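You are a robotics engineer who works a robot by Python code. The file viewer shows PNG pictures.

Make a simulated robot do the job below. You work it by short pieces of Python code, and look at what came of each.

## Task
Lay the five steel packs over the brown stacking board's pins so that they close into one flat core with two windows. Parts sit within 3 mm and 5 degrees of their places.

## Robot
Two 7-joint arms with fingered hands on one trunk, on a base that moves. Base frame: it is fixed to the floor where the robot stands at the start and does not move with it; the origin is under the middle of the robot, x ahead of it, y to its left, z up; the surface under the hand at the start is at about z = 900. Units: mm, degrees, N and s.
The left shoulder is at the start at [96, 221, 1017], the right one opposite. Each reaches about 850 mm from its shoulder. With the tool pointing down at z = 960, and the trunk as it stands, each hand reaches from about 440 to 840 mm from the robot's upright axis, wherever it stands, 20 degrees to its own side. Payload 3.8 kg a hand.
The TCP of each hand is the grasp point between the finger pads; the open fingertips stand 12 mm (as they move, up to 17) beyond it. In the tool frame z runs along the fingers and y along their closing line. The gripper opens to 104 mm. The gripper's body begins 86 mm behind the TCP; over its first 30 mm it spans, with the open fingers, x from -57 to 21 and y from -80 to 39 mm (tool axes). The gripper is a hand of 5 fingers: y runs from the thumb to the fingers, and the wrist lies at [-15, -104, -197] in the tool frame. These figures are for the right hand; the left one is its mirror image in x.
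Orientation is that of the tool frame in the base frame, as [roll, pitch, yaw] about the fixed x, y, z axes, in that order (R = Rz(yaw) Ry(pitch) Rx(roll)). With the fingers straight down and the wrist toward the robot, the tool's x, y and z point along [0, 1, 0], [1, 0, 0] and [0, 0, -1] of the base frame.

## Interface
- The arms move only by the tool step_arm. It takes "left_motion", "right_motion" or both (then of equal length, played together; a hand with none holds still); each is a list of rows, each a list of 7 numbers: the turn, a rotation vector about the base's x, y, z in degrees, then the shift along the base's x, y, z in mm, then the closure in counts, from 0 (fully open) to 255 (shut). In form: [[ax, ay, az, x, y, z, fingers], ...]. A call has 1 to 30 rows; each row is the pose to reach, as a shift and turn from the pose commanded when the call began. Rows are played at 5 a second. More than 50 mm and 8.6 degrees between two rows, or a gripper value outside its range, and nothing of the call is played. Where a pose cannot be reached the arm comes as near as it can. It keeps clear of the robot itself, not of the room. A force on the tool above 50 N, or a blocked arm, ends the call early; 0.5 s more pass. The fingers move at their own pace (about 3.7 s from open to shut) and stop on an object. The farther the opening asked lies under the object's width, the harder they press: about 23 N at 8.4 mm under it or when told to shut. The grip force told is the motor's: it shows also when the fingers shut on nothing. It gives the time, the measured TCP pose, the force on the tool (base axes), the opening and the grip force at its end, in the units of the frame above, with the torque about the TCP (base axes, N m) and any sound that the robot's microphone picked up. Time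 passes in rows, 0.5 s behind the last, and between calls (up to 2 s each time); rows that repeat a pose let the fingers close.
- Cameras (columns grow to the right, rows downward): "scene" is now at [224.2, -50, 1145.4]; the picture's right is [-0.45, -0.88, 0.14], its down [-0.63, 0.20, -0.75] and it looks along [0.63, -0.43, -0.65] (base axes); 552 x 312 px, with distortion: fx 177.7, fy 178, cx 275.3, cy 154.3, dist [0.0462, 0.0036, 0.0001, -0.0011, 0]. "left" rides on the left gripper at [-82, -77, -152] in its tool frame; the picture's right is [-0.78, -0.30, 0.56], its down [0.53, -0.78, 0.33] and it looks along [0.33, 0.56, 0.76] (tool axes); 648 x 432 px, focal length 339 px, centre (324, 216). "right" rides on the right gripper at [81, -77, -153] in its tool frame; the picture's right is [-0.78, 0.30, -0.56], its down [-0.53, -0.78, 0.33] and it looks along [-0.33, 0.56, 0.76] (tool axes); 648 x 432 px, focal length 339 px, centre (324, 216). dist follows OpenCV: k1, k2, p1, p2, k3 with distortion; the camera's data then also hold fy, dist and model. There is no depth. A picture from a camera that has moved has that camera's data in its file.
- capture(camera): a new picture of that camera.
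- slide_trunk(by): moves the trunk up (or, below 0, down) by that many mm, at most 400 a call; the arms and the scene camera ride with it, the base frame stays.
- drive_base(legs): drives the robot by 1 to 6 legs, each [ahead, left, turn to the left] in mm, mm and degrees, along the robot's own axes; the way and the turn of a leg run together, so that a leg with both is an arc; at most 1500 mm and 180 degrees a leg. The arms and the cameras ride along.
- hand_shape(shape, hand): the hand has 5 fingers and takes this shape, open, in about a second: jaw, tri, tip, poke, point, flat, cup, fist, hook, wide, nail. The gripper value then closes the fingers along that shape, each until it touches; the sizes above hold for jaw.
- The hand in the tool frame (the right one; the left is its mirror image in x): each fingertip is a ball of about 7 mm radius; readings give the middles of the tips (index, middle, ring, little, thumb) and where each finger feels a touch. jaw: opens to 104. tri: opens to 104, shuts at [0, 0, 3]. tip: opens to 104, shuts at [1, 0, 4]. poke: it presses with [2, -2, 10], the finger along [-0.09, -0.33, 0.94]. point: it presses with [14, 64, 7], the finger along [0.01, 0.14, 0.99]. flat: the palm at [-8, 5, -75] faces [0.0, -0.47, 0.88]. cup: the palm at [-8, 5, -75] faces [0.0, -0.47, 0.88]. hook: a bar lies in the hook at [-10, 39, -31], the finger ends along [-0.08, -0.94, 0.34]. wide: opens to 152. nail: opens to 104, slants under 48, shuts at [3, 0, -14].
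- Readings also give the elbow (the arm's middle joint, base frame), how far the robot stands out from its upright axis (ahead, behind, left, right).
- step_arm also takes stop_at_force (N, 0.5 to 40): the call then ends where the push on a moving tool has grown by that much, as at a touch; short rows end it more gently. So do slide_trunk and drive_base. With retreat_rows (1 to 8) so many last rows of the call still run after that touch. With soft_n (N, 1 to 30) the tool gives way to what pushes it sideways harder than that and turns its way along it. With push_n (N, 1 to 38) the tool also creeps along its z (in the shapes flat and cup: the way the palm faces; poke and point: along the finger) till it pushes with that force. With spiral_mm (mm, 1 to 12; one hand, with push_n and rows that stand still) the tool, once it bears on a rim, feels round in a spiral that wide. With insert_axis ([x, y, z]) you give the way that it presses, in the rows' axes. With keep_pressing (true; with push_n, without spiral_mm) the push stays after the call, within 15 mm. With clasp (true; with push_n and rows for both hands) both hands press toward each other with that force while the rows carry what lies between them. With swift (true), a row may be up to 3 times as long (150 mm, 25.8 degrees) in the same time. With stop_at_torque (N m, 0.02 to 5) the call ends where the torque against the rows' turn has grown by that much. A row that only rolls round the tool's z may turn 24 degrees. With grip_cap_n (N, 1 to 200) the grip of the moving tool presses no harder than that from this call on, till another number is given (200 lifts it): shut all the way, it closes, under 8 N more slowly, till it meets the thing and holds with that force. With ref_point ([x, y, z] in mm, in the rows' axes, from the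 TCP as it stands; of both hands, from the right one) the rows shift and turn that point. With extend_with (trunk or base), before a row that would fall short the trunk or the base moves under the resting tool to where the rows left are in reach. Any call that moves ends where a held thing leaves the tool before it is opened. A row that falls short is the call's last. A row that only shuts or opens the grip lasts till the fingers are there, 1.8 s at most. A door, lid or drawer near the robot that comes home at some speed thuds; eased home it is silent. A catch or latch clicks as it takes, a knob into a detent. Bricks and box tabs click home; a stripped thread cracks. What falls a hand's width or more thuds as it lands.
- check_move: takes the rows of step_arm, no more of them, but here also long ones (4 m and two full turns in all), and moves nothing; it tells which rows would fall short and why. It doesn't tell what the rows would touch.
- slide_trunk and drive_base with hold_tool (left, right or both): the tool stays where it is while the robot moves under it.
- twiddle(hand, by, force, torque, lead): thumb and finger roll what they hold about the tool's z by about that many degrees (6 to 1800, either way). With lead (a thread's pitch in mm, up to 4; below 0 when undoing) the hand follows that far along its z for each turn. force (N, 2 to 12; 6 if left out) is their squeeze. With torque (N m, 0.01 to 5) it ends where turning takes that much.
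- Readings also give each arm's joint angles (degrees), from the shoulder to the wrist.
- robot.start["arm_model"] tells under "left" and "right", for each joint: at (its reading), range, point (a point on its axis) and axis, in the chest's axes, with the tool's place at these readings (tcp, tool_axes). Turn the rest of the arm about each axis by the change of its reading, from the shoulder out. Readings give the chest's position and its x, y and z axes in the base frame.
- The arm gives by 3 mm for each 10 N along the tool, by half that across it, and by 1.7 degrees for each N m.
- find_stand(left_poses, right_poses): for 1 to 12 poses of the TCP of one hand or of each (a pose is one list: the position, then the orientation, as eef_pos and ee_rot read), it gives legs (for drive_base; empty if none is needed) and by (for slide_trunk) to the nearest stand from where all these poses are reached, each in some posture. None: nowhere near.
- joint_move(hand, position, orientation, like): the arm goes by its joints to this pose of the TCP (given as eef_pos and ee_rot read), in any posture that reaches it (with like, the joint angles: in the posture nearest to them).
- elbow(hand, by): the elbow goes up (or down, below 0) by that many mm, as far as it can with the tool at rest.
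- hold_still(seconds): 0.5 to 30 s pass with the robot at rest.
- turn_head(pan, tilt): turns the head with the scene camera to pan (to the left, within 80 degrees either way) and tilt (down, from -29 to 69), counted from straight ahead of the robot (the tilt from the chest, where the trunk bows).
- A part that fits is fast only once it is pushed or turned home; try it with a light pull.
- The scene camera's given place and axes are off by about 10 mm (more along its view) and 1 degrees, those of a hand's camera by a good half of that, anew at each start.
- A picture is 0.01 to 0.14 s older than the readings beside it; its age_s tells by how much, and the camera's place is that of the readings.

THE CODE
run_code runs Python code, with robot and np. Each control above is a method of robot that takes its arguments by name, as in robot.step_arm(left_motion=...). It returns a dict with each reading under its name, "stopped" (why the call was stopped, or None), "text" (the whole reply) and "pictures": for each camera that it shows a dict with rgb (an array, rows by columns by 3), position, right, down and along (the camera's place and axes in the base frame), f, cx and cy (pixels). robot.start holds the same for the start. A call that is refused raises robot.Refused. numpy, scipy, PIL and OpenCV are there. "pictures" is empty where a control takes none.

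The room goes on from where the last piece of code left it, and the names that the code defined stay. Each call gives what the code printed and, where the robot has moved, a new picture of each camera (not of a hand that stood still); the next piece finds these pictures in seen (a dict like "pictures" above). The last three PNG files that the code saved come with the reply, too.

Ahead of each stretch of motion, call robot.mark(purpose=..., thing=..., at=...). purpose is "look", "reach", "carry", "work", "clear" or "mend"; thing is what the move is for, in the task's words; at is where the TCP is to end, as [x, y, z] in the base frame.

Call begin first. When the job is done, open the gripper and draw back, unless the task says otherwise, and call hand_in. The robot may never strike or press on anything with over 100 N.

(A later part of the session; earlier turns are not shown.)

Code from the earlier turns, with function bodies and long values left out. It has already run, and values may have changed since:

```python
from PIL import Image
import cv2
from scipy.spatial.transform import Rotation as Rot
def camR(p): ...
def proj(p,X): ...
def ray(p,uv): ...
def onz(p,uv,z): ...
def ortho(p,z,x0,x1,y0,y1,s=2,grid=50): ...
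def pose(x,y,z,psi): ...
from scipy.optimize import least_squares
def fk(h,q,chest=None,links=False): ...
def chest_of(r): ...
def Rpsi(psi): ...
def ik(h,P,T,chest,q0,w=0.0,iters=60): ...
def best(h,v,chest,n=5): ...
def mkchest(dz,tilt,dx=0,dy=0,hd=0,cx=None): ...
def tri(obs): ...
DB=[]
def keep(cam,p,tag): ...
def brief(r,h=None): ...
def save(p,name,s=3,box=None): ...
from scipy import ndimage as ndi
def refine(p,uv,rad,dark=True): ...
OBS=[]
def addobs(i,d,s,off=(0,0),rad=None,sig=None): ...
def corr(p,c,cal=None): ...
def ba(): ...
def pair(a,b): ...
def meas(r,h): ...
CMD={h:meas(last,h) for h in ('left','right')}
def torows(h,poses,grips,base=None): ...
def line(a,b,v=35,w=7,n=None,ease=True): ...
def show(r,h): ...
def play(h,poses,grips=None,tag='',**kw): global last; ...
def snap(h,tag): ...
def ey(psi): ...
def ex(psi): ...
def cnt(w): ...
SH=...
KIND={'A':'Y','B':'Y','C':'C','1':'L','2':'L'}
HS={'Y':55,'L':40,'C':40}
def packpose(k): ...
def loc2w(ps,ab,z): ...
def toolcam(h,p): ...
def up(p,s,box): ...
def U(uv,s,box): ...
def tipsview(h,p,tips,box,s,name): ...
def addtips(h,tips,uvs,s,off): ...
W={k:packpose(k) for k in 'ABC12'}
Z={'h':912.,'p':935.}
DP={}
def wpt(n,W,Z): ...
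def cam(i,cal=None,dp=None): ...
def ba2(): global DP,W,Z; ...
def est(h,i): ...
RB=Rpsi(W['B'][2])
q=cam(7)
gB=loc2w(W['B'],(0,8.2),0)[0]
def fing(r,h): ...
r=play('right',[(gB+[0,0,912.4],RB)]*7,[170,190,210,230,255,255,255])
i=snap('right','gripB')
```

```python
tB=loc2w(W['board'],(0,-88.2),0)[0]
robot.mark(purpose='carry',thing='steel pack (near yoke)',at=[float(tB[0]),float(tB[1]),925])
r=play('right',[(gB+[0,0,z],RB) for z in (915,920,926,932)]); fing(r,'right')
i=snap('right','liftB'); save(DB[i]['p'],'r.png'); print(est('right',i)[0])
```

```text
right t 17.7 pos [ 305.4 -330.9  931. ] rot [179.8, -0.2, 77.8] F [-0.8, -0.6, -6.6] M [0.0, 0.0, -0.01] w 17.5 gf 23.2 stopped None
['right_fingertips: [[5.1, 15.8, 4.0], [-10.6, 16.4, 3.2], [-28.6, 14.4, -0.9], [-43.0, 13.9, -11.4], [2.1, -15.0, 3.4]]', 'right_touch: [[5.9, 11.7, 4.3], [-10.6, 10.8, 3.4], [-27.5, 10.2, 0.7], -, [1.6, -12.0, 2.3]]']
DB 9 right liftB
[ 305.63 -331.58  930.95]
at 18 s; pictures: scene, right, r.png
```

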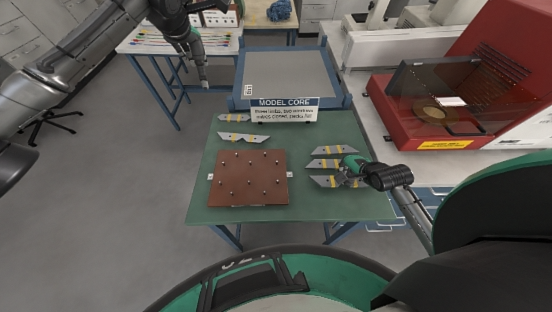

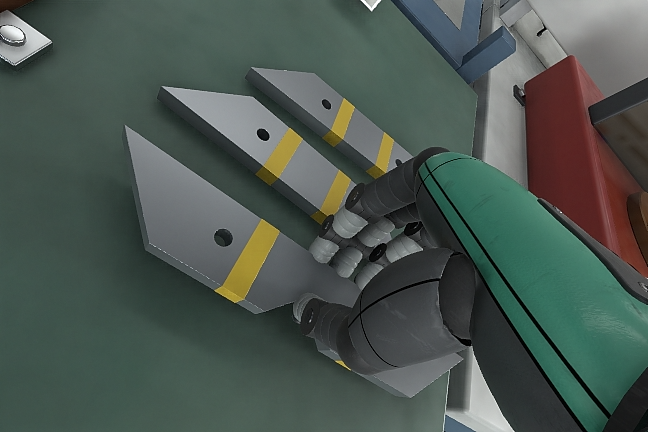

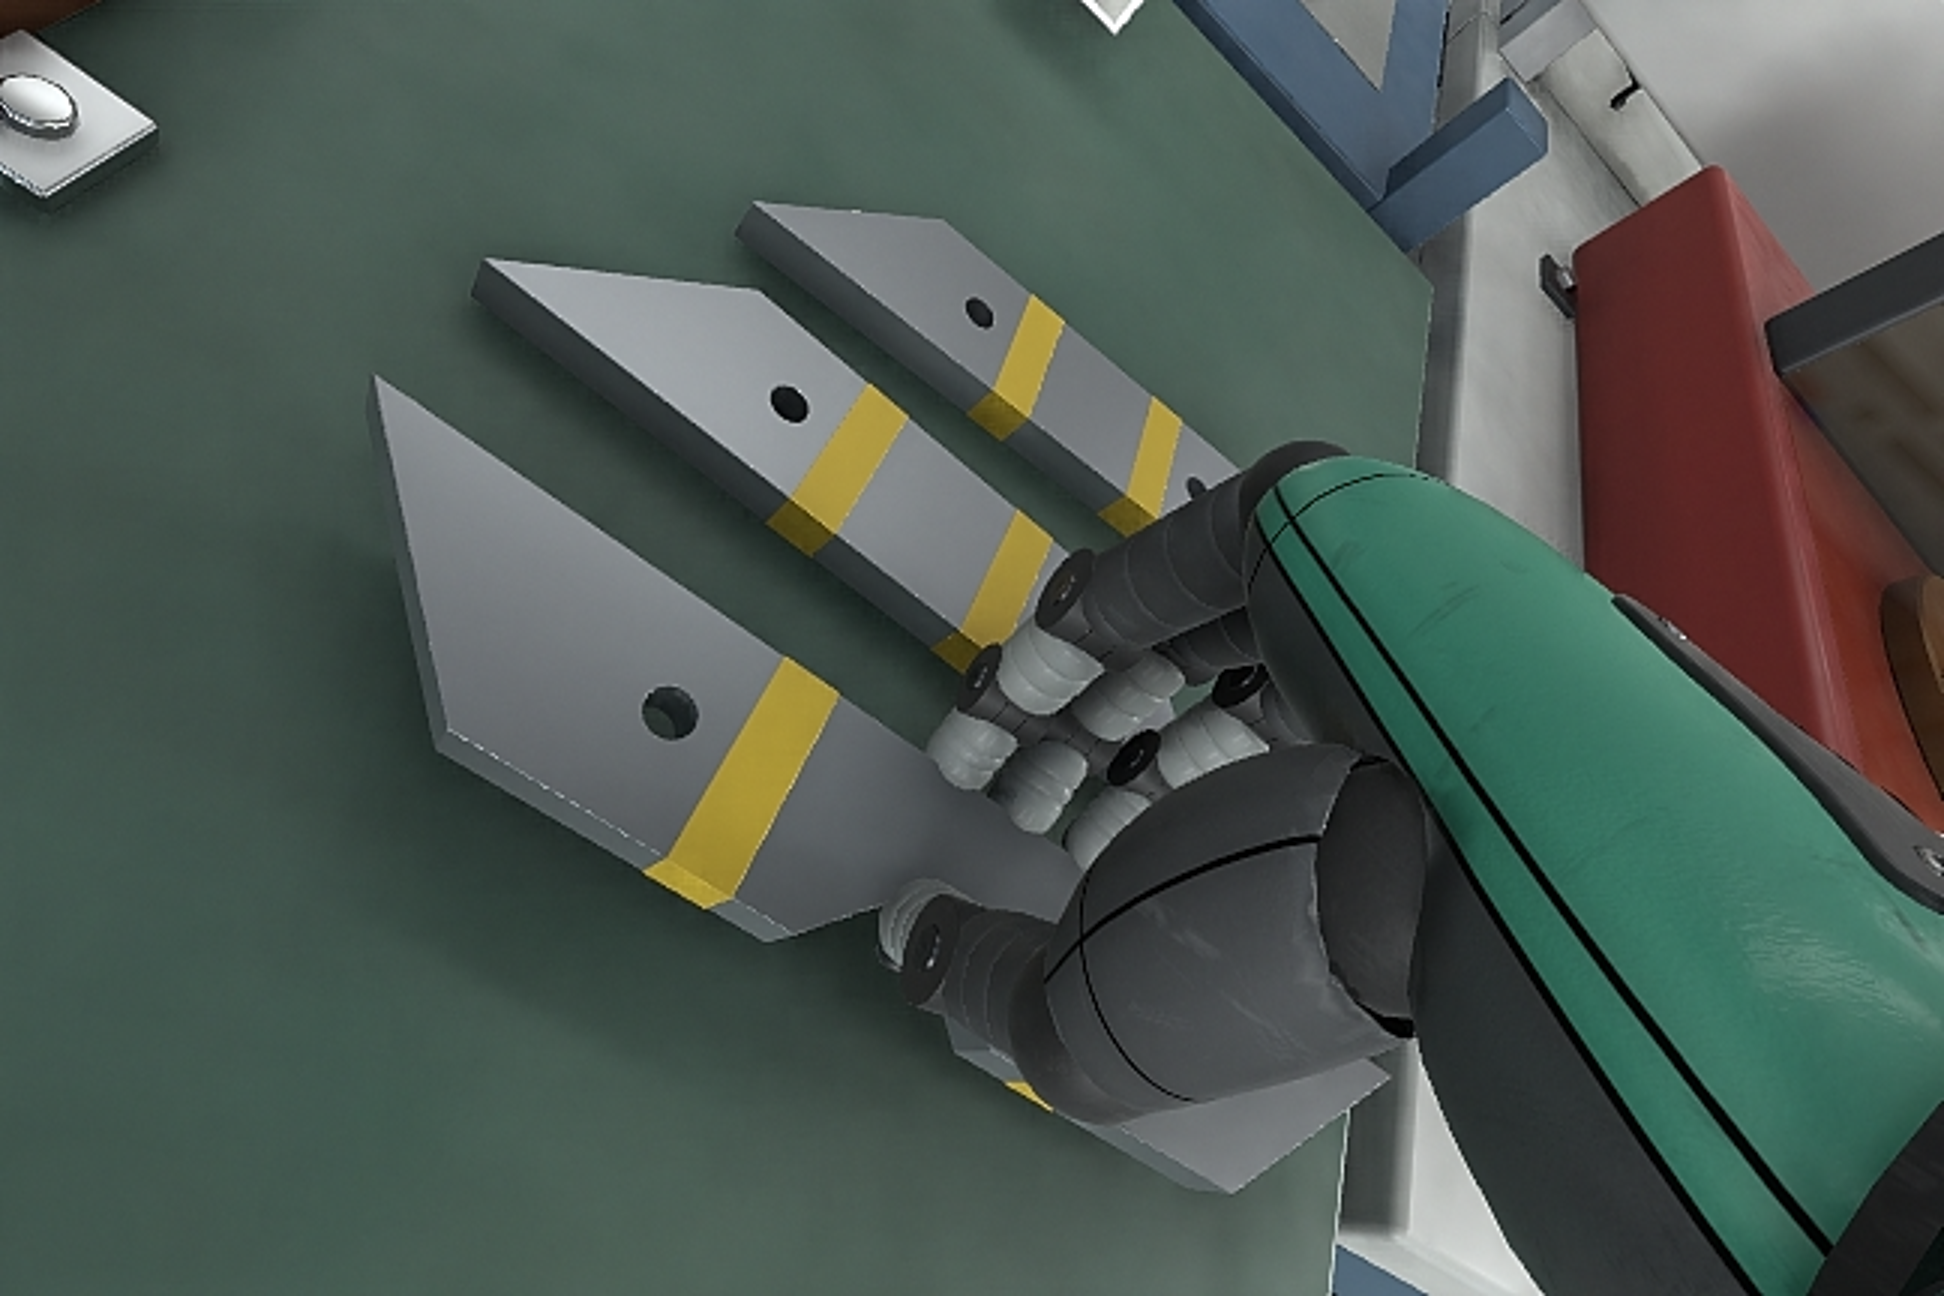

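```python
def poly(kind,g):
    V=SH[kind]; n=len(V); L=[]
    for j in range(n):
        a,b=V[j],V[(j+1)%n]; t=(b-a)/np.linalg.norm(b-a); nn=np.array([t[1],-t[0]])
        L.append((nn,nn@a-(g if abs(t[1])>.1 else 0)))
    return np.array([np.linalg.solve([L[j-1][0],L[j][0]],[L[j-1][1],L[j][1]]) for j in range(n)])
GAP=0.35; HR=4.5
def edgepts(kind,g,camloc,hr=None,step=2.5):
    V=poly(kind,g); n=len(V); P=[];T=[]
    for j in range(n):
        a,b=V[j],V[(j+1)%n]; l=np.linalg.norm(SH[kind][j]-SH[kind][(j+1)%n]); t=(b-a)/np.linalg.norm(b-a); nn=np.array([t[1],-t[0]])
        vis=(camloc[:2]-a)@nn/camloc[2]
        for z in ([0,-12] if vis>0.15 else [0] if vis<0.0 else []):
            for s in np.arange(3,l-3,step)/l: P.append([*(a+(b-a)*s),z]); T.append([*t,0])
    for sgn in (1,-1):
        for th in np.arange(0,6.28,0.4): P.append([sgn*HS[kind]+(hr or HR)*np.cos(th),(hr or HR)*np.sin(th),0]); T.append([-np.sin(th),np.cos(th),0])
    return np.array(P),np.array(T)
def handmask(h,w):
    m=np.zeros((432,648),np.uint8)
    if w<30: pg=[(915,750),(950,650),(1040,545),(1280,425),(1944,600),(1944,1296),(1500,1296),(1400,1055),(1120,1140),(1030,1100),(870,980),(865,900),(930,865),(1060,900),(1070,870),(960,800)]
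    else: pg=[(925,720),(975,590),(1070,500),(1280,425),(1944,600),(1944,1296),(1500,1296),(1415,1065),(1130,1190),(1020,1150),(860,1110),(840,1000),(890,930),(1035,960),(1080,850),(960,770)]
    pg=np.array(pg)/3
    if h=='left': pg[:,0]=648-pg[:,0]+9
    cv2.fillPoly(m,[np.round(pg).astype(np.int32)],1)
    if h=='left': m=cv2.dilate(m,np.ones((11,7),np.uint8))
    return m
def findedges(rgb,uv,nrm,rng_):
    s=np.arange(-rng_-1,rng_+1.01,.25); tg=np.c_[-nrm[:,1],nrm[:,0]]
    I=0
    for k in (-1.2,0,1.2):
        X=uv[:,None,:]+s[None,:,None]*nrm[:,None,:]+k*tg[:,None,:]
        I=I+np.stack([ndi.map_coordinates(rgb[...,c].astype(float),[X[...,1],X[...,0]],order=1) for c in range(3)],-1)/3
    F=np.stack([I.mean(-1),3*(I[...,1]-I[...,0]),3*(I[...,1]-I[...,2])],-1)
    G=np.linalg.norm(ndi.gaussian_filter1d(F,2.8,axis=1,order=1),axis=-1)*4
    Gw=G*np.exp(-0.5*(s/(1.3*rng_))**2); Gw[:,:4]=0; Gw[:,-4:]=0
    j=Gw.argmax(1); ii=np.arange(len(j))
    for _ in range(3): j=np.clip(j+np.where(G[ii,j+1]>G[ii,j],1,np.where(G[ii,j-1]>G[ii,j],-1,0)),2,len(s)-3)
    a,b,c=G[ii,j-1],G[ii,j],G[ii,j+1]
    return s[j]+.25*np.clip(.5*(a-c)/(a-2*b+c-1e-9),-1,1),(b>3)&(b>=a)&(b>=c)
def fitpack(q,kind,R0,t0,mask,rngs=(5,3,2,2),free=False,name=None):
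    R,t=R0.copy(),np.array(t0,float); g,hr=GAP,HR
    for rg in rngs:
        cl=R.T@(q['position']-t); P,T=edgepts(kind,g,cl,hr)
        uv=proj(q,P@R.T+t); d=proj(q,(P+.1*T)@R.T+t)-uv; d/=np.linalg.norm(d,axis=1,keepdims=True); nrm=np.c_[d[:,1],-d[:,0]]
        H,Wd=mask.shape
        ok=(uv[:,0]>4)&(uv[:,0]<Wd-5)&(uv[:,1]>4)&(uv[:,1]<H-5)
        ok&=mask[np.clip(uv[:,1],0,H-1).astype(int),np.clip(uv[:,0],0,Wd-1).astype(int)]==0
        off,good=findedges(q['rgb'],uv,nrm,rg); ok&=good; tgt=uv+off[:,None]*nrm
        def res(x):
            PP=edgepts(kind,x[6],cl,x[7])[0] if free else P
            u=proj(q,PP@(Rot.from_rotvec(np.radians(x[3:6])).as_matrix()@R).T+t+x[:3])
            return ((u-tgt)*nrm).sum(1)[ok]
        s=least_squares(res,np.r_[np.zeros(6),g,hr] if free else np.zeros(6),loss='cauchy',f_scale=0.4 if rg<=2 else 1)
        R=Rot.from_rotvec(np.radians(s.x[3:6])).as_matrix()@R; t=t+s.x[:3]
        if free: g,hr=s.x[6:]
    print('fit t',t,'rpy(local)',Rot.from_matrix(R).as_euler('xyz',degrees=True),'n',ok.sum(),'mad %.2f'%np.median(np.abs(s.fun)),(g,hr) if free else '')
    if name:
        box=np.array((0,0,Wd,H)); im=up(q,3,tuple(box))
        for u,o in zip(proj(q,P@R.T+t),ok): cv2.circle(im,tuple(map(int,U(u,3,box))),1,(255,0,0) if o else (0,0,255),-1)
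        Image.fromarray(im).save(name)
    return R,t
def packR(psi): return np.array([-ex(psi),ey(psi),[0,0,1]]).T
for i,w in ((5,45),(7,45),(8,18)):
    for k in 'B12':
        fitpack(cam(i),KIND[k],packR(W[k][2]),[*W[k][:2],Z['h']],handmask('right',w),free=True,name='f.png' if k=='B' else None)
def pnp(q,P,uv,R0,t0):
    P=np.array(P,float); uv=(np.array(uv)+.5)/3-.5
    s=least_squares(lambda x:np.r_[(proj(q,P@(Rot.from_rotvec(x[3:]).as_matrix()@R0).T+t0+x[:3])-uv).ravel(),x[3:]*3],np.zeros(6))
    return Rot.from_rotvec(s.x[3:]).as_matrix()@R0,t0+s.x[:3]
R,t=pnp(cam(9),[(-119.5,20,0),(-79.5,-20,0),(-55,0,0),(-20.5,-20,0),(79.5,-20,0),(119.5,20,0)],[(374,373),(448,729),(670,713),(796,935),(1231,1192),(1391,1078)],packR(-12),np.array([297,-329,930.]))
R,t=fitpack(cam(9),'Y',R,t,handmask('right',18),name='f2.png')
```

```text
fit t [ 296.39 -328.33  912.76] rpy(local) [   0.79   -0.04 -102.15] n 165 mad 0.07 (np.float64(0.27120739942665223), np.float64(4.274909867988044))
fit t [ 383.99 -323.11  911.38] rpy(local) [   0.76   -0.62 -106.68] n 211 mad 0.13 (np.float64(0.029329553323476892), np.float64(4.286713068676398))
fit t [ 445.66 -366.59  909.17] rpy(local) [   1.02   -0.24 -101.47] n 170 mad 0.06 (np.float64(0.0009824626921022756), np.float64(4.264117070237701))
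fit t [ 296.52 -328.38  911.93] rpy(local) [   0.25    0.25 -102.1 ] n 168 mad 0.14 (np.float64(0.30212750139273725), np.float64(4.339740525503563))
fit t [ 384.72 -323.17  910.45] rpy(local) [   0.71   -0.17 -106.58] n 159 mad 0.08 (np.float64(0.08648741680472309), np.float64(4.373074614172788))
fit t [ 446.05 -366.95  909.2 ] rpy(local) [   0.84   -0.48 -101.97] n 177 mad 0.08 (np.float64(-0.2107445806668044), np.float64(4.173774663153984))
fit t [ 297.28 -327.57  913.08] rpy(local) [   0.23    0.08 -102.03] n 176 mad 0.13 (np.float64(0.2832408074958355), np.float64(4.336787474458607))
fit t [ 385.15 -322.28  911.79] rpy(local) [   0.62   -0.33 -106.58] n 166 mad 0.07 (np.float64(0.05359218930799935), np.float64(4.341576012872119))
fit t [ 446.33 -365.98  910.65] rpy(local) [   0.78   -0.72 -102.08] n 181 mad 0.09 (np.float64(-0.30219810641293543), np.float64(4.140111772226088))
fit t [ 297.22 -328.18  930.7 ] rpy(local) [   1.1    -0.78 -105.43] n 192 mad 0.15
at 18 s; pictures: f.png, f2.png
```

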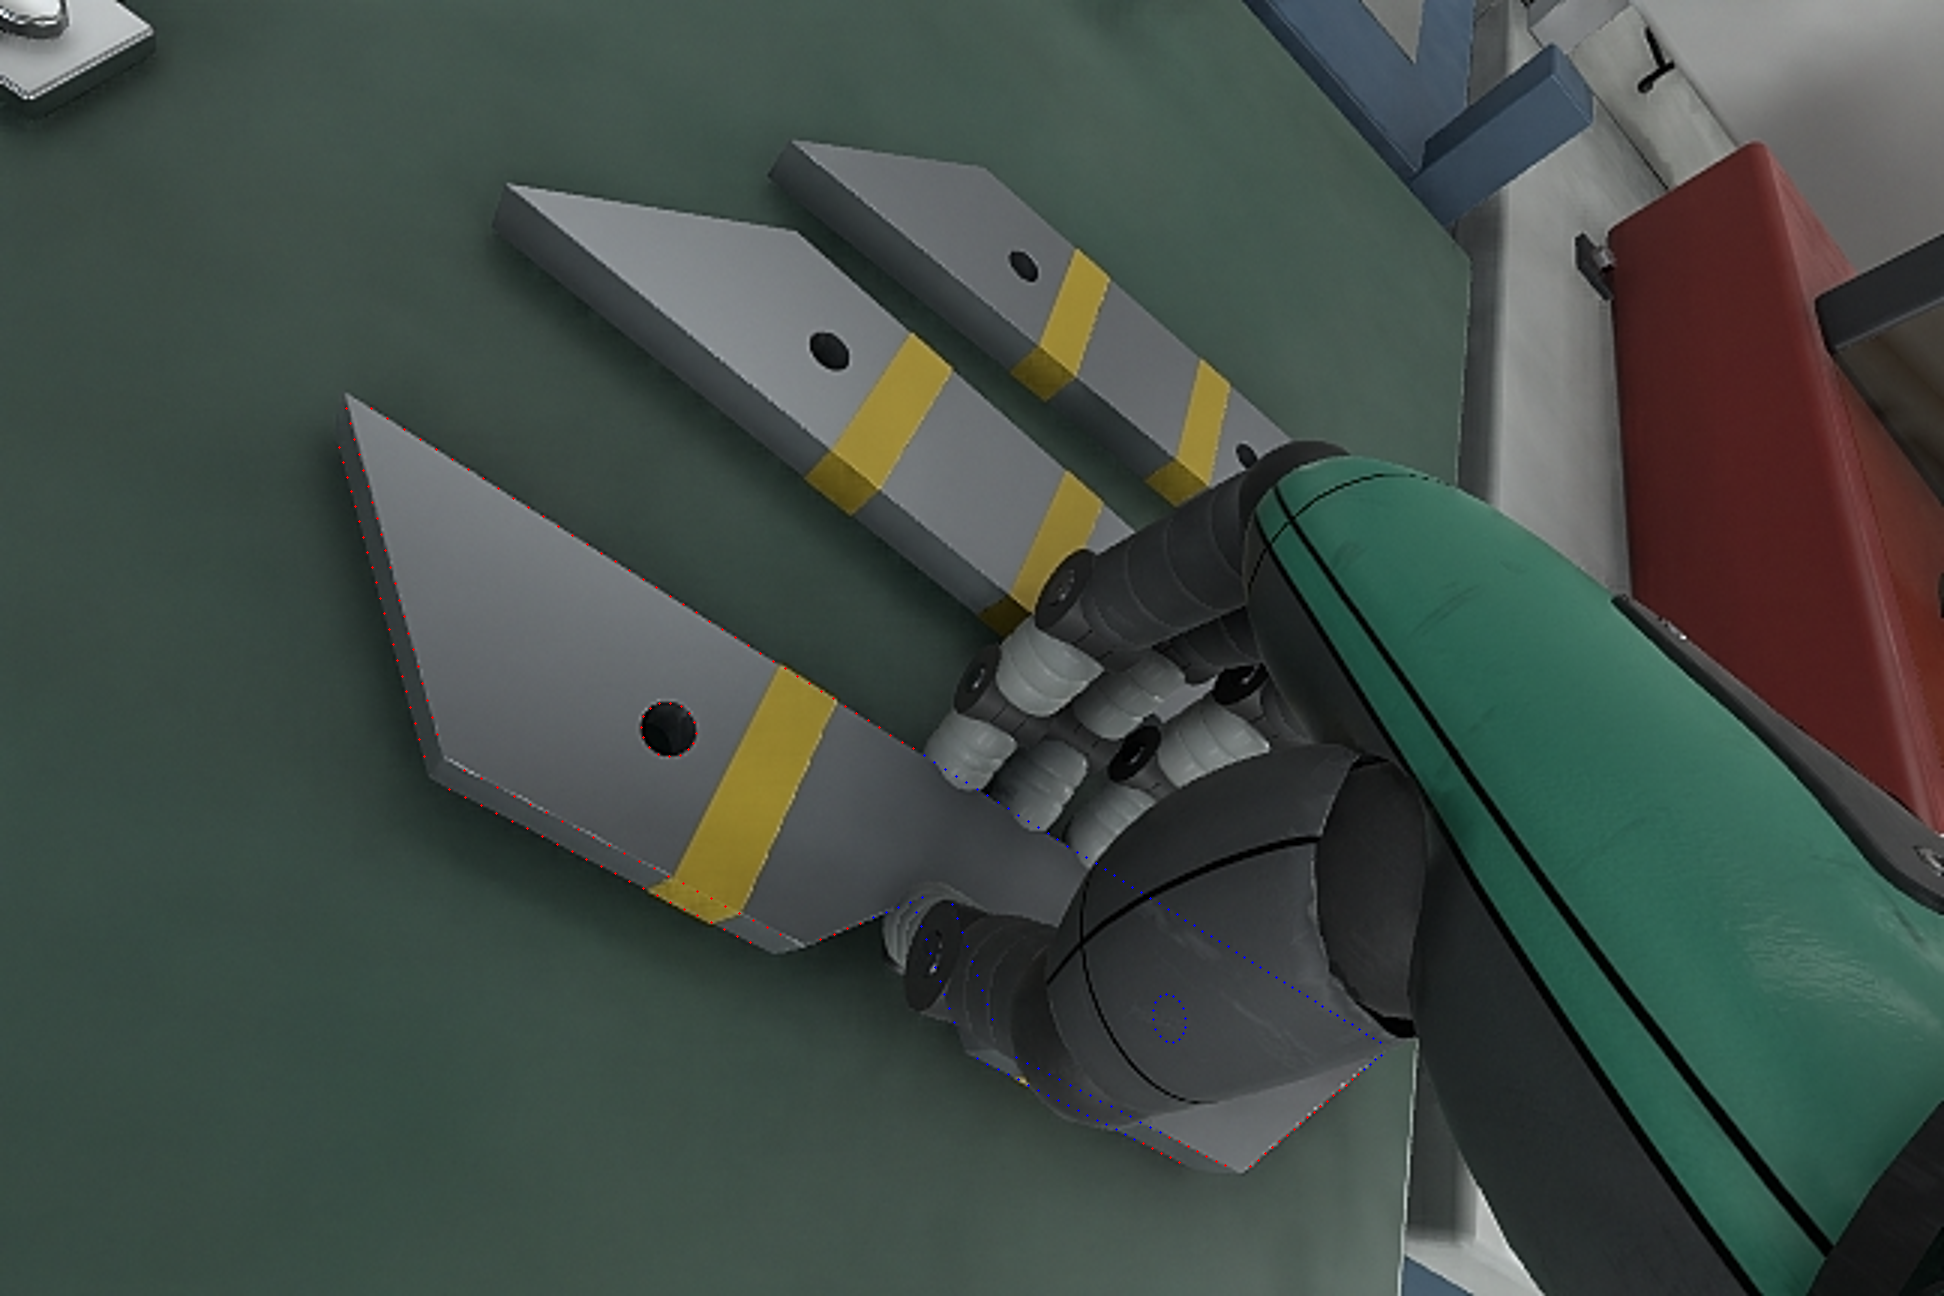

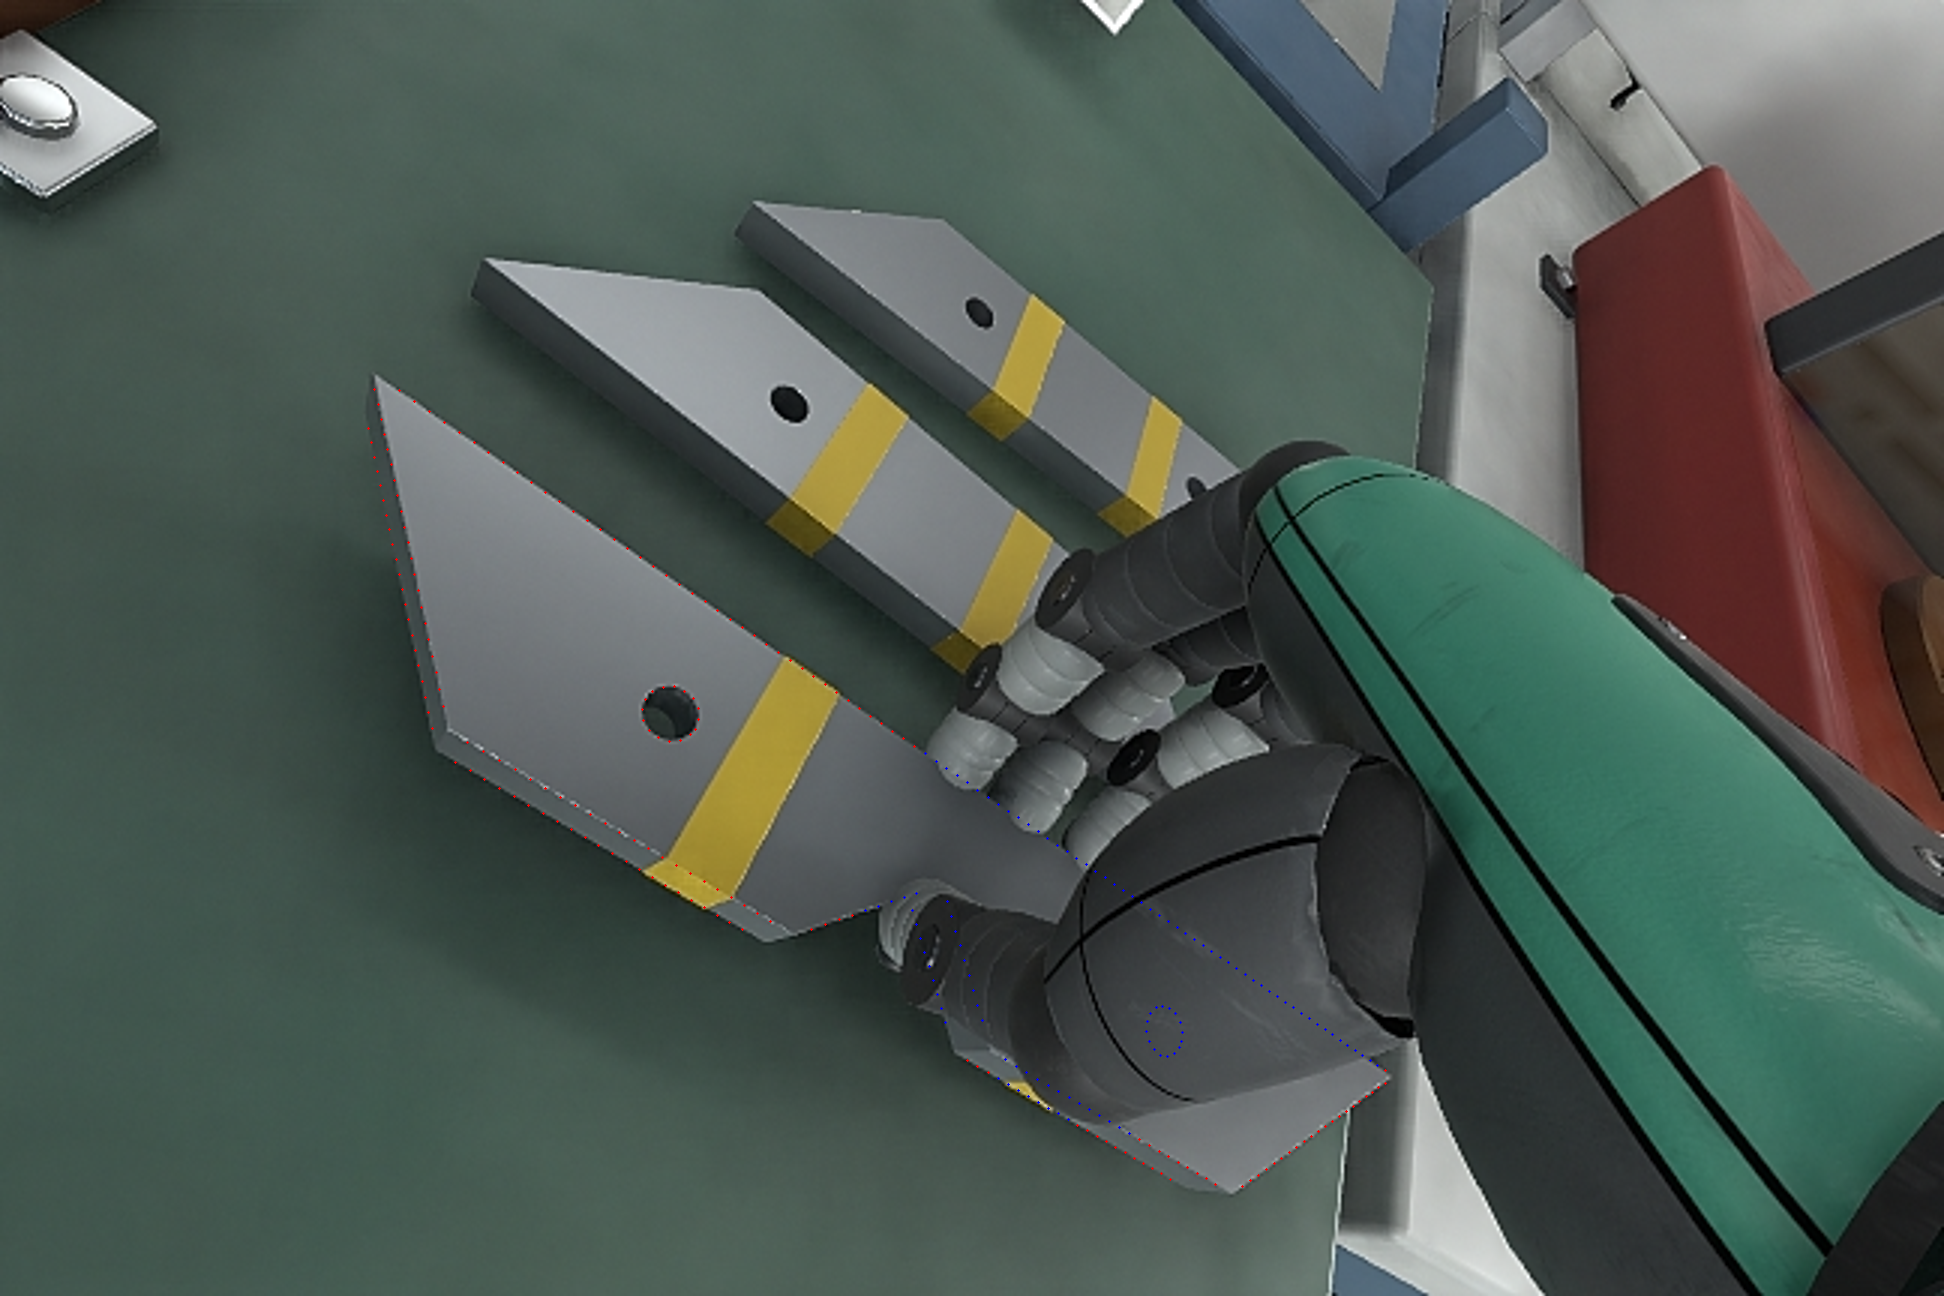

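```python
GAP=0.3; HR=4.32
def inhand(h,i,R,t):
    P,Rc=est(h,i); return Rc.T@R,Rc.T@(t-P)
def tcp_for(IH,Rp,tp):
    Rt=Rp@IH[0].T; return np.array(tp)-Rt@IH[1],Rt
IH=inhand('right',9,R,t); print(IH[1])
def prof(n,a=0.2):
    tt=(np.arange(n*20)+.5)/(n*20); v=np.minimum(1,np.minimum(tt,1-tt)/a+0.08); s=np.cumsum(v)/v.sum(); return s[19::20]
def sm(x): x=np.clip(x,0,1); return 3*x*x-2*x**3
def psiof(R): return np.degrees(np.arctan2(R[1,1],R[0,1]))
def arc(a,b,dpsi,n,zc,bulge=(0,0),up_=0.2,dn=0.15,xy0=0.0,xy1=1.0):
    (p0,R0),(p1,R1)=a,b
    d=psiof(R1)-psiof(R0); d+=360*np.round((dpsi-d)/360)
    Rz=lambda x:Rot.from_euler('z',x,degrees=True).as_matrix()
    rv=Rot.from_matrix((Rz(d)@R0).T@R1).as_rotvec(); out=[]
    for k,s in enumerate(prof(n)):
        tt=(k+1)/n; s=np.clip((s-xy0)/(xy1-xy0),0,1)
        P=p0+(p1-p0)*s+np.r_[np.array(bulge)*np.sin(np.pi*s),0]
        P[2]=p0[2]+(zc-p0[2])*sm(tt/up_)+(p1[2]-zc)*sm((tt-1+dn)/dn)
        out.append((P,Rz(d*s)@R0@Rot.from_rotvec(rv*s).as_matrix()))
    return out
goal=tcp_for(IH,packR(W['board'][2]+180),loc2w(W['board'],(0,-80),962)[0]); print(goal[0],Rot.from_matrix(goal[1]).as_euler('xyz',degrees=True))
ps=arc(CMD['right'],goal,181,30,980,(50,0))
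c=robot.check_move(right_motion=torows('right',ps,[255]*30)); print(c['text'])
if c['text'].startswith('every row'):
    r=play('right',ps); fing(r,'right'); print(r['right_joint angles'])
    i=snap('right','hoverB'); save(DB[i]['p'],'r.png'); print(est('right',i)[0])
```

```text
[ 1.52 -8.94  0.22]
[332.9    6.24 962.06] [-179.1    -0.99 -100.83]
right hand would fall short: row 29, 30 (row 29: the arm would meet the robot's body; short by 3.0 mm and 130.0 degrees; another posture of the arm reaches the last pose; with extend_with the robot looks for a place from which the rows are in reach)
right fingertips at the last pose, as now bent (base frame): [[316.0, 4.0, 959.0], [319.0, 19.0, 960.0], [324.0, 36.0, 962.0], [327.0, 51.0, 974.0], [348.0, 1.0, 960.0]]
at 18 s; pictures: scene
```

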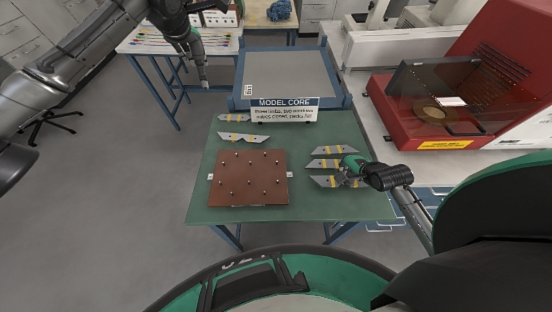

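```python
def torows(h,poses,grips,base=None):
    p0,R0=base or CMD[h]; out=[]; prev=np.zeros(3)
    for (P,R),g in zip(poses,grips):
        rv=np.degrees(Rot.from_matrix(R@R0.T).as_rotvec()); n=np.linalg.norm(rv)
        if n>90:
            alt=rv*(1-360/n)
            if np.linalg.norm(alt-prev)<np.linalg.norm(rv-prev): rv=alt
        prev=rv; out.append(list(map(float,np.r_[rv,np.array(P)-p0,g])))
    return out
rows=torows('right',ps,[255]*30); print(np.array(rows)[-4:])
c=robot.check_move(right_motion=rows); print(c['text'])
```

```text
[[ -0.89   1.74 174.07  32.98 323.37  43.35 255.  ]
 [ -0.98   1.78 177.69  30.42 330.08  37.54 255.  ]
 [ -1.05   1.8  180.09  28.71 334.54  32.32 255.  ]
 [ -1.08   1.82 181.27  27.86 336.74  30.06 255.  ]]
every row is in reach
right fingertips at the last pose, as now bent (base frame): [[316.0, 4.0, 959.0], [319.0, 19.0, 960.0], [324.0, 36.0, 962.0], [327.0, 51.0, 974.0], [348.0, 1.0, 960.0]]
at 18 s; pictures: scene
```

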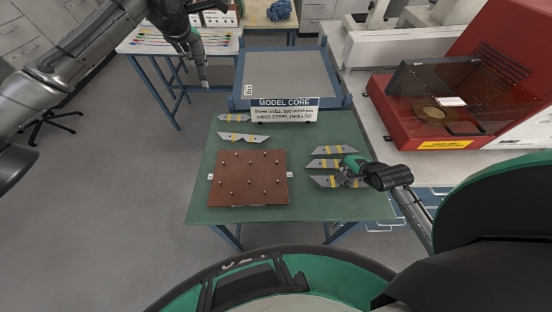

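```python
goal=tcp_for(IH,packR(W['board'][2]+178.3),loc2w(W['board'],(0,-80),960)[0])
ps=arc(CMD['right'],goal,181,30,980,(50,0))
r=play('right',ps); fing(r,'right'); print(r['right_joint angles'])
i=snap('right','hoverB'); save(DB[i]['p'],'r.png'); print(est('right',i)[0],goal[0])
```

```text
right t 25.0 pos [334.1   7.3 961.8] rot [-179.3, -1.1, -102.9] F [0.6, 0.0, -7.1] M [0.0, -0.01, 0.0] w 17.5 gf 22.9 stopped None
['right_fingertips: [[5.1, 15.8, 4.0], [-10.6, 16.4, 3.2], [-27.1, 15.9, -0.4], [-43.0, 13.9, -11.4], [0.5, -16.1, 1.3]]', 'right_touch: [[6.0, 12.8, 3.7], [-11.2, 10.9, 3.8], [-27.4, 11.0, 0.2], -, [-1.6, -12.3, 2.1]]']
[46.9, 11.6, -67.0, 74.9, 80.3, -102.8, -108.4]
DB 10 right hoverB
[334.24   6.4  960.6 ] [333.     6.49 960.06]
at 25 s; pictures: scene, right, r.png
```

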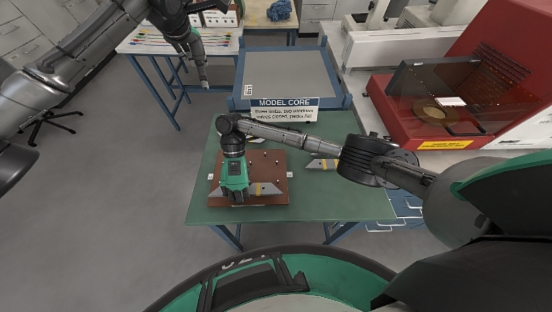

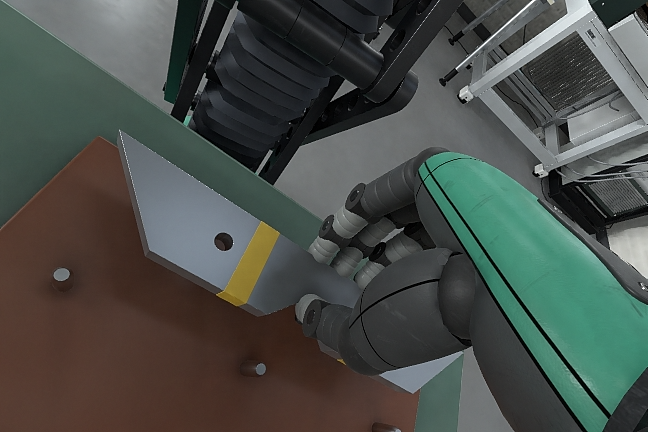

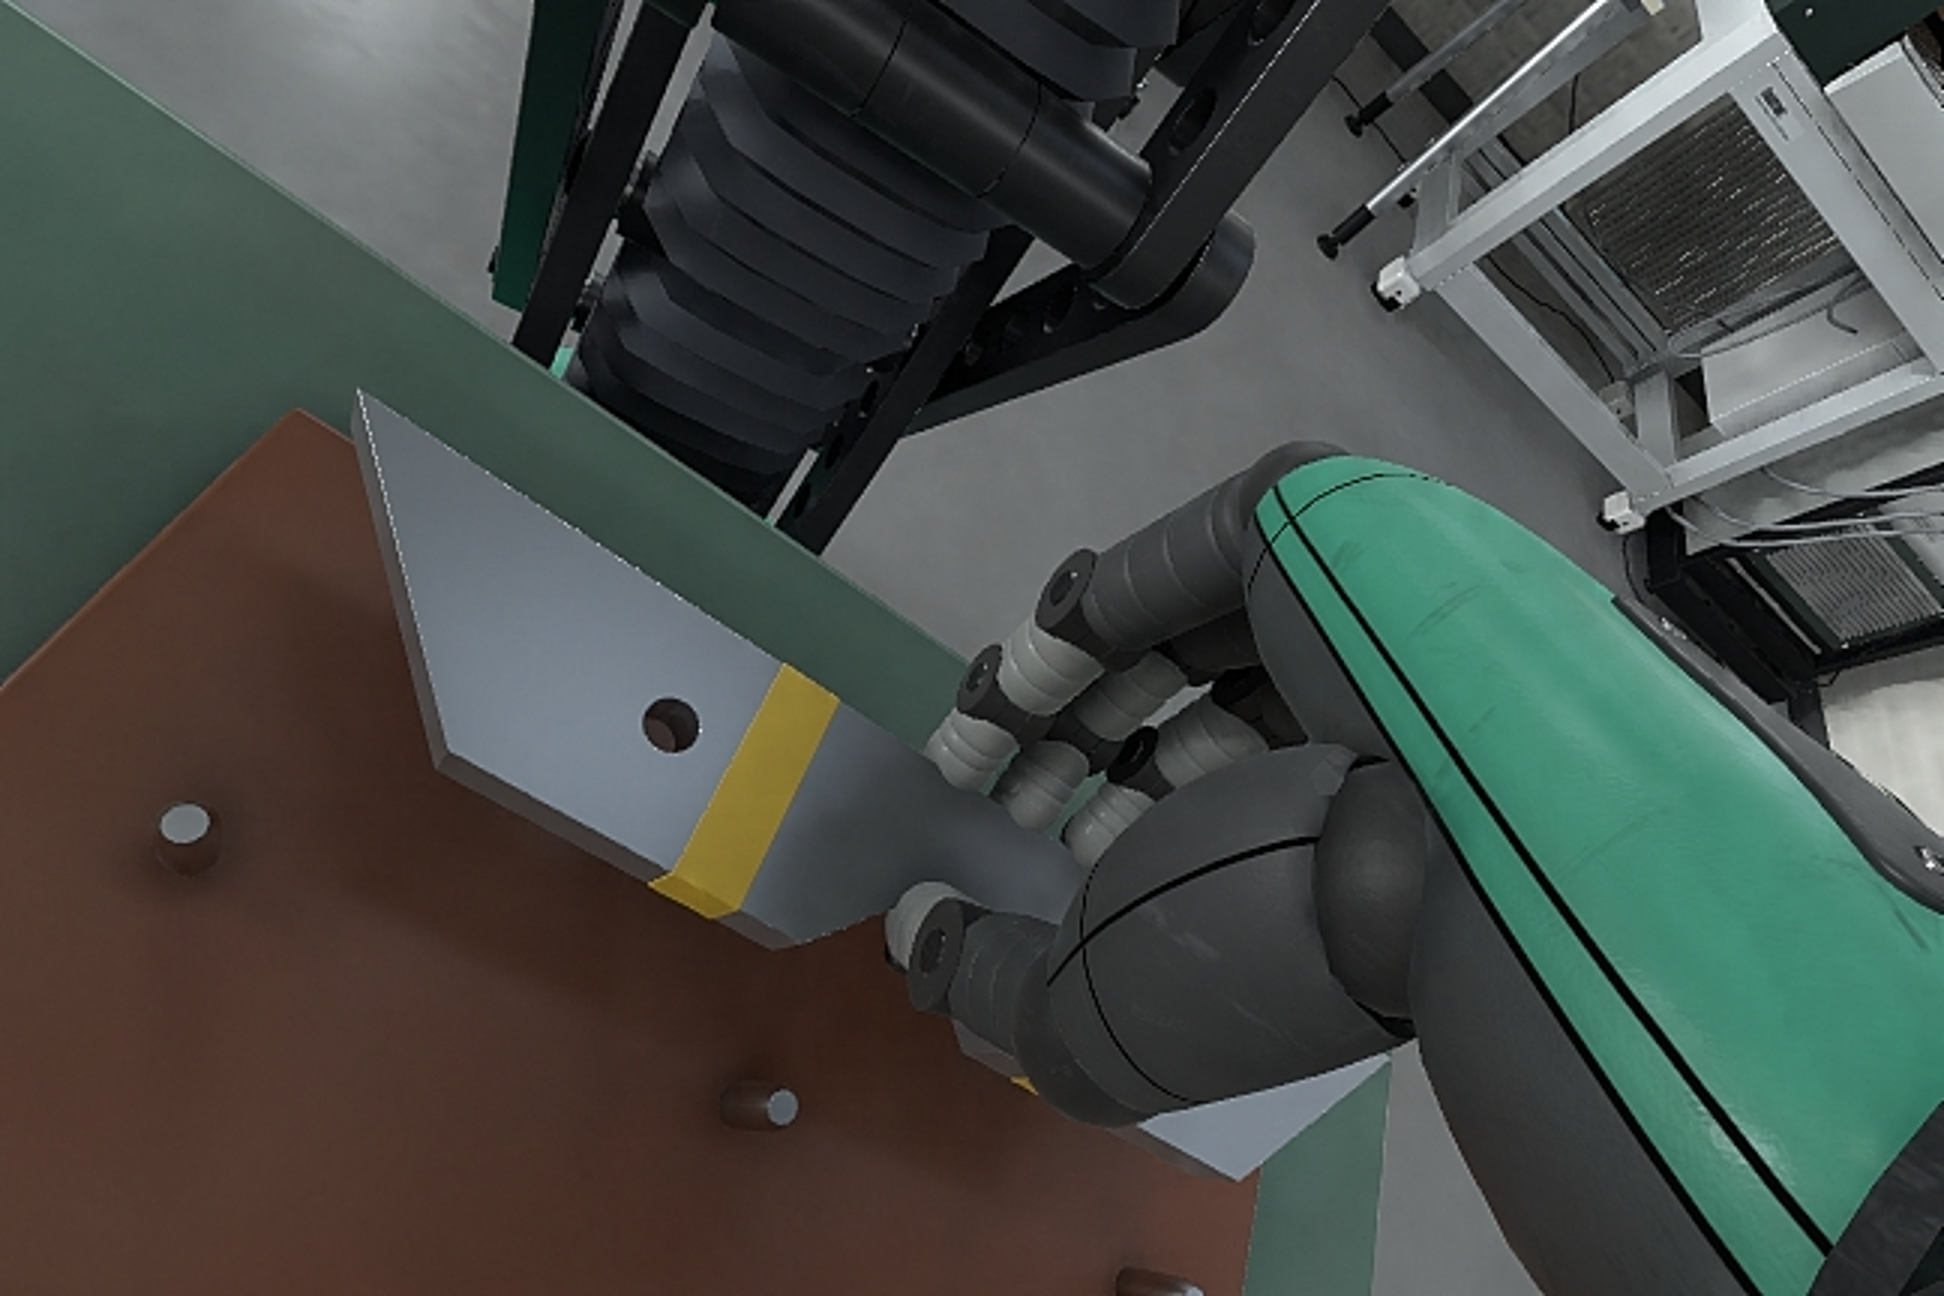

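```python
def pintop(i,n,uv0=None,rt=2.85):
    q=cam(i); X=wpt('p'+n,W,Z)
    if uv0 is not None: X=onz(q,(np.array(uv0)+.5)/3-.5,X[2])[0]
    else:
        d=np.linalg.norm(X-q['position']); X=onz(q,refine(q,proj(q,X),7.0/d*q['f']*1.2,False),X[2])[0]
    th=np.arange(0,6.28,.2); C=np.c_[np.cos(th),np.sin(th),0*th]; T=np.c_[-np.sin(th),np.cos(th),0*th]
    for rg in (2,1.5,1):
        uv=proj(q,X+rt*C); d=proj(q,X+rt*C+.05*T)-uv; d/=np.linalg.norm(d,axis=1,keepdims=True); nrm=np.c_[d[:,1],-d[:,0]]
        off,ok=findedges(q['rgb'],uv,nrm,rg); tg=uv+off[:,None]*nrm
        s=least_squares(lambda x:((proj(q,X+[x[0],x[1],0]+x[2]*C)-tg)*nrm).sum(1)[ok],[0,0,rt],loss='cauchy',f_scale=.3)
        X=X+[s.x[0],s.x[1],0]; rt=s.x[2]
    print('pin',n,'off',(X-wpt('p'+n,W,Z))[:2],'r %.2f mad %.2f n %d'%(rt,np.median(np.abs(s.fun)),ok.sum()))
    return proj(q,X)
for n,u in (('RN',(185,823)),('CN',(783,1107))): OBS.append((10,'p'+n,pintop(10,n,u),0.15))
OBS[:]=[o for o in OBS if o[1][0]!='c']
def addpack(i,k,w,h=None):
    q=cam(i); m=handmask(DB[i]['cam'],w); R,t=fitpack(q,KIND[k],packR(W[k][2]),[*W[k][:2],Z['h']],m)
    for j,v in enumerate(SH[KIND[k]]):
        uv=proj(q,R@[-v[0],v[1],0]+t)
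        if 0<uv[0]<647 and 0<uv[1]<431 and not m[int(uv[1]),int(uv[0])]: OBS.append((i,f'c{k}{j}',uv,0.3))
for i in (1,5,7):
    for k in 'B12': addpack(i,k,45)
for k in 'AC': addpack(2,k,45)
ba2()
def fitheld(h,i,kind,w,name='f.png'):
    P,Rc=est(h,i); return fitpack(cam(i),kind,Rc@IH[0],P+Rc@IH[1],handmask(h,w),rngs=(7,5,4,3,2,2),name=name)
R,t=fitheld('right',10,'Y',18)
def holeerr(R,t,kind,pins):
    for sg in (1,-1):
        H=R@[sg*HS[kind],0,-12]+t; Pn=min((wpt('p'+n,W,Z) for n in pins),key=lambda x:np.linalg.norm(x-H)); print('hole bottom - pin top',H-Pn)
holeerr(R,t,'Y',('NL','NR')); print(DP[10])
```

```text
pin RN off [-0.11 -3.33] r 2.68 mad 0.05 n 32
pin CN off [-0.04 -2.99] r 2.71 mad 0.04 n 32
fit t [ 297.08 -328.86  913.88] rpy(local) [  -0.04    1.32 -102.07] n 195 mad 0.07 
fit t [ 384.16 -323.41  910.05] rpy(local) [   9.34    0.35 -106.18] n 276 mad 0.14 
fit t [ 443.4  -365.86  911.9 ] rpy(local) [   1.07   -0.02 -101.08] n 276 mad 0.09 
fit t [ 296.39 -328.33  912.73] rpy(local) [   0.82   -0.02 -102.15] n 165 mad 0.07 
fit t [ 383.81 -323.01  911.68] rpy(local) [   0.64   -0.13 -106.39] n 212 mad 0.12 
fit t [ 445.12 -366.21  909.79] rpy(local) [   0.88    0.06 -101.22] n 171 mad 0.09 
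fit t [ 296.52 -328.38  911.93] rpy(local) [   0.26    0.25 -102.1 ] n 168 mad 0.14 
fit t [ 384.67 -323.1   910.51] rpy(local) [   0.67    0.21 -106.26] n 159 mad 0.08 
fit t [ 444.93 -366.18  910.1 ] rpy(local) [   0.61   -0.16 -101.62] n 177 mad 0.13 
fit t [606.16 -17.87 909.76] rpy(local) [   1.66    0.82 -111.26] n 165 mad 0.10 
fit t [742.97   0.76 903.54] rpy(local) [  44.37    5.14 -104.8 ] n 188 mad 0.16 
rms 0.9607171065174346
[[ 0.02 -3.18  0.67  0.56  0.18  0.3 ]
 [ 0.75 -1.8   3.81 -0.48  0.38 -0.14]
 [-7.07  1.78  3.96 -0.08 -0.05  0.13]]
sd [1.44 1.41 1.3  0.14 0.14 0.15 0.75 0.63 1.09 0.14 0.14 0.15 1.37 1.39 1.54 0.28 0.26 0.21 0.89 1.1 ]
{'h': np.float64(911.2192275062266), 'p': np.float64(934.4043831744369)}
A [605.85 -18.08 -21.41] [0.85 1.11 0.23]
B [ 297.14 -328.88  -12.06] [0.73 0.82 0.19]
C [740.02   0.53 -16.92] [1.05 1.34 0.31]
1 [ 384.16 -323.4   -16.16] [0.74 0.77 0.22]
2 [ 443.65 -365.95  -11.05] [0.83 0.8  0.22]
board [418.94 -16.5  -13.87] [0.77 0.96 0.2 ]
outlier 1 c10 [-0.61 -0.98]
outlier 1 c13 [0.97 0.18]
outlier 2 cC1 [ 2.4  -0.28]
outlier 2 cC5 [-2.69  0.7 ]
fit t [343.1    4.89 959.44] rpy(local) [ 0.24  0.23 76.03] n 181 mad 0.10 
hole bottom - pin top [ 1.86  2.15 12.81]
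hole bottom - pin top [ 1.68  2.2  13.25]
[ 0.35  0.46  0.39 -0.07  0.48 -0.11]
at 25 s; pictures: f.png
```

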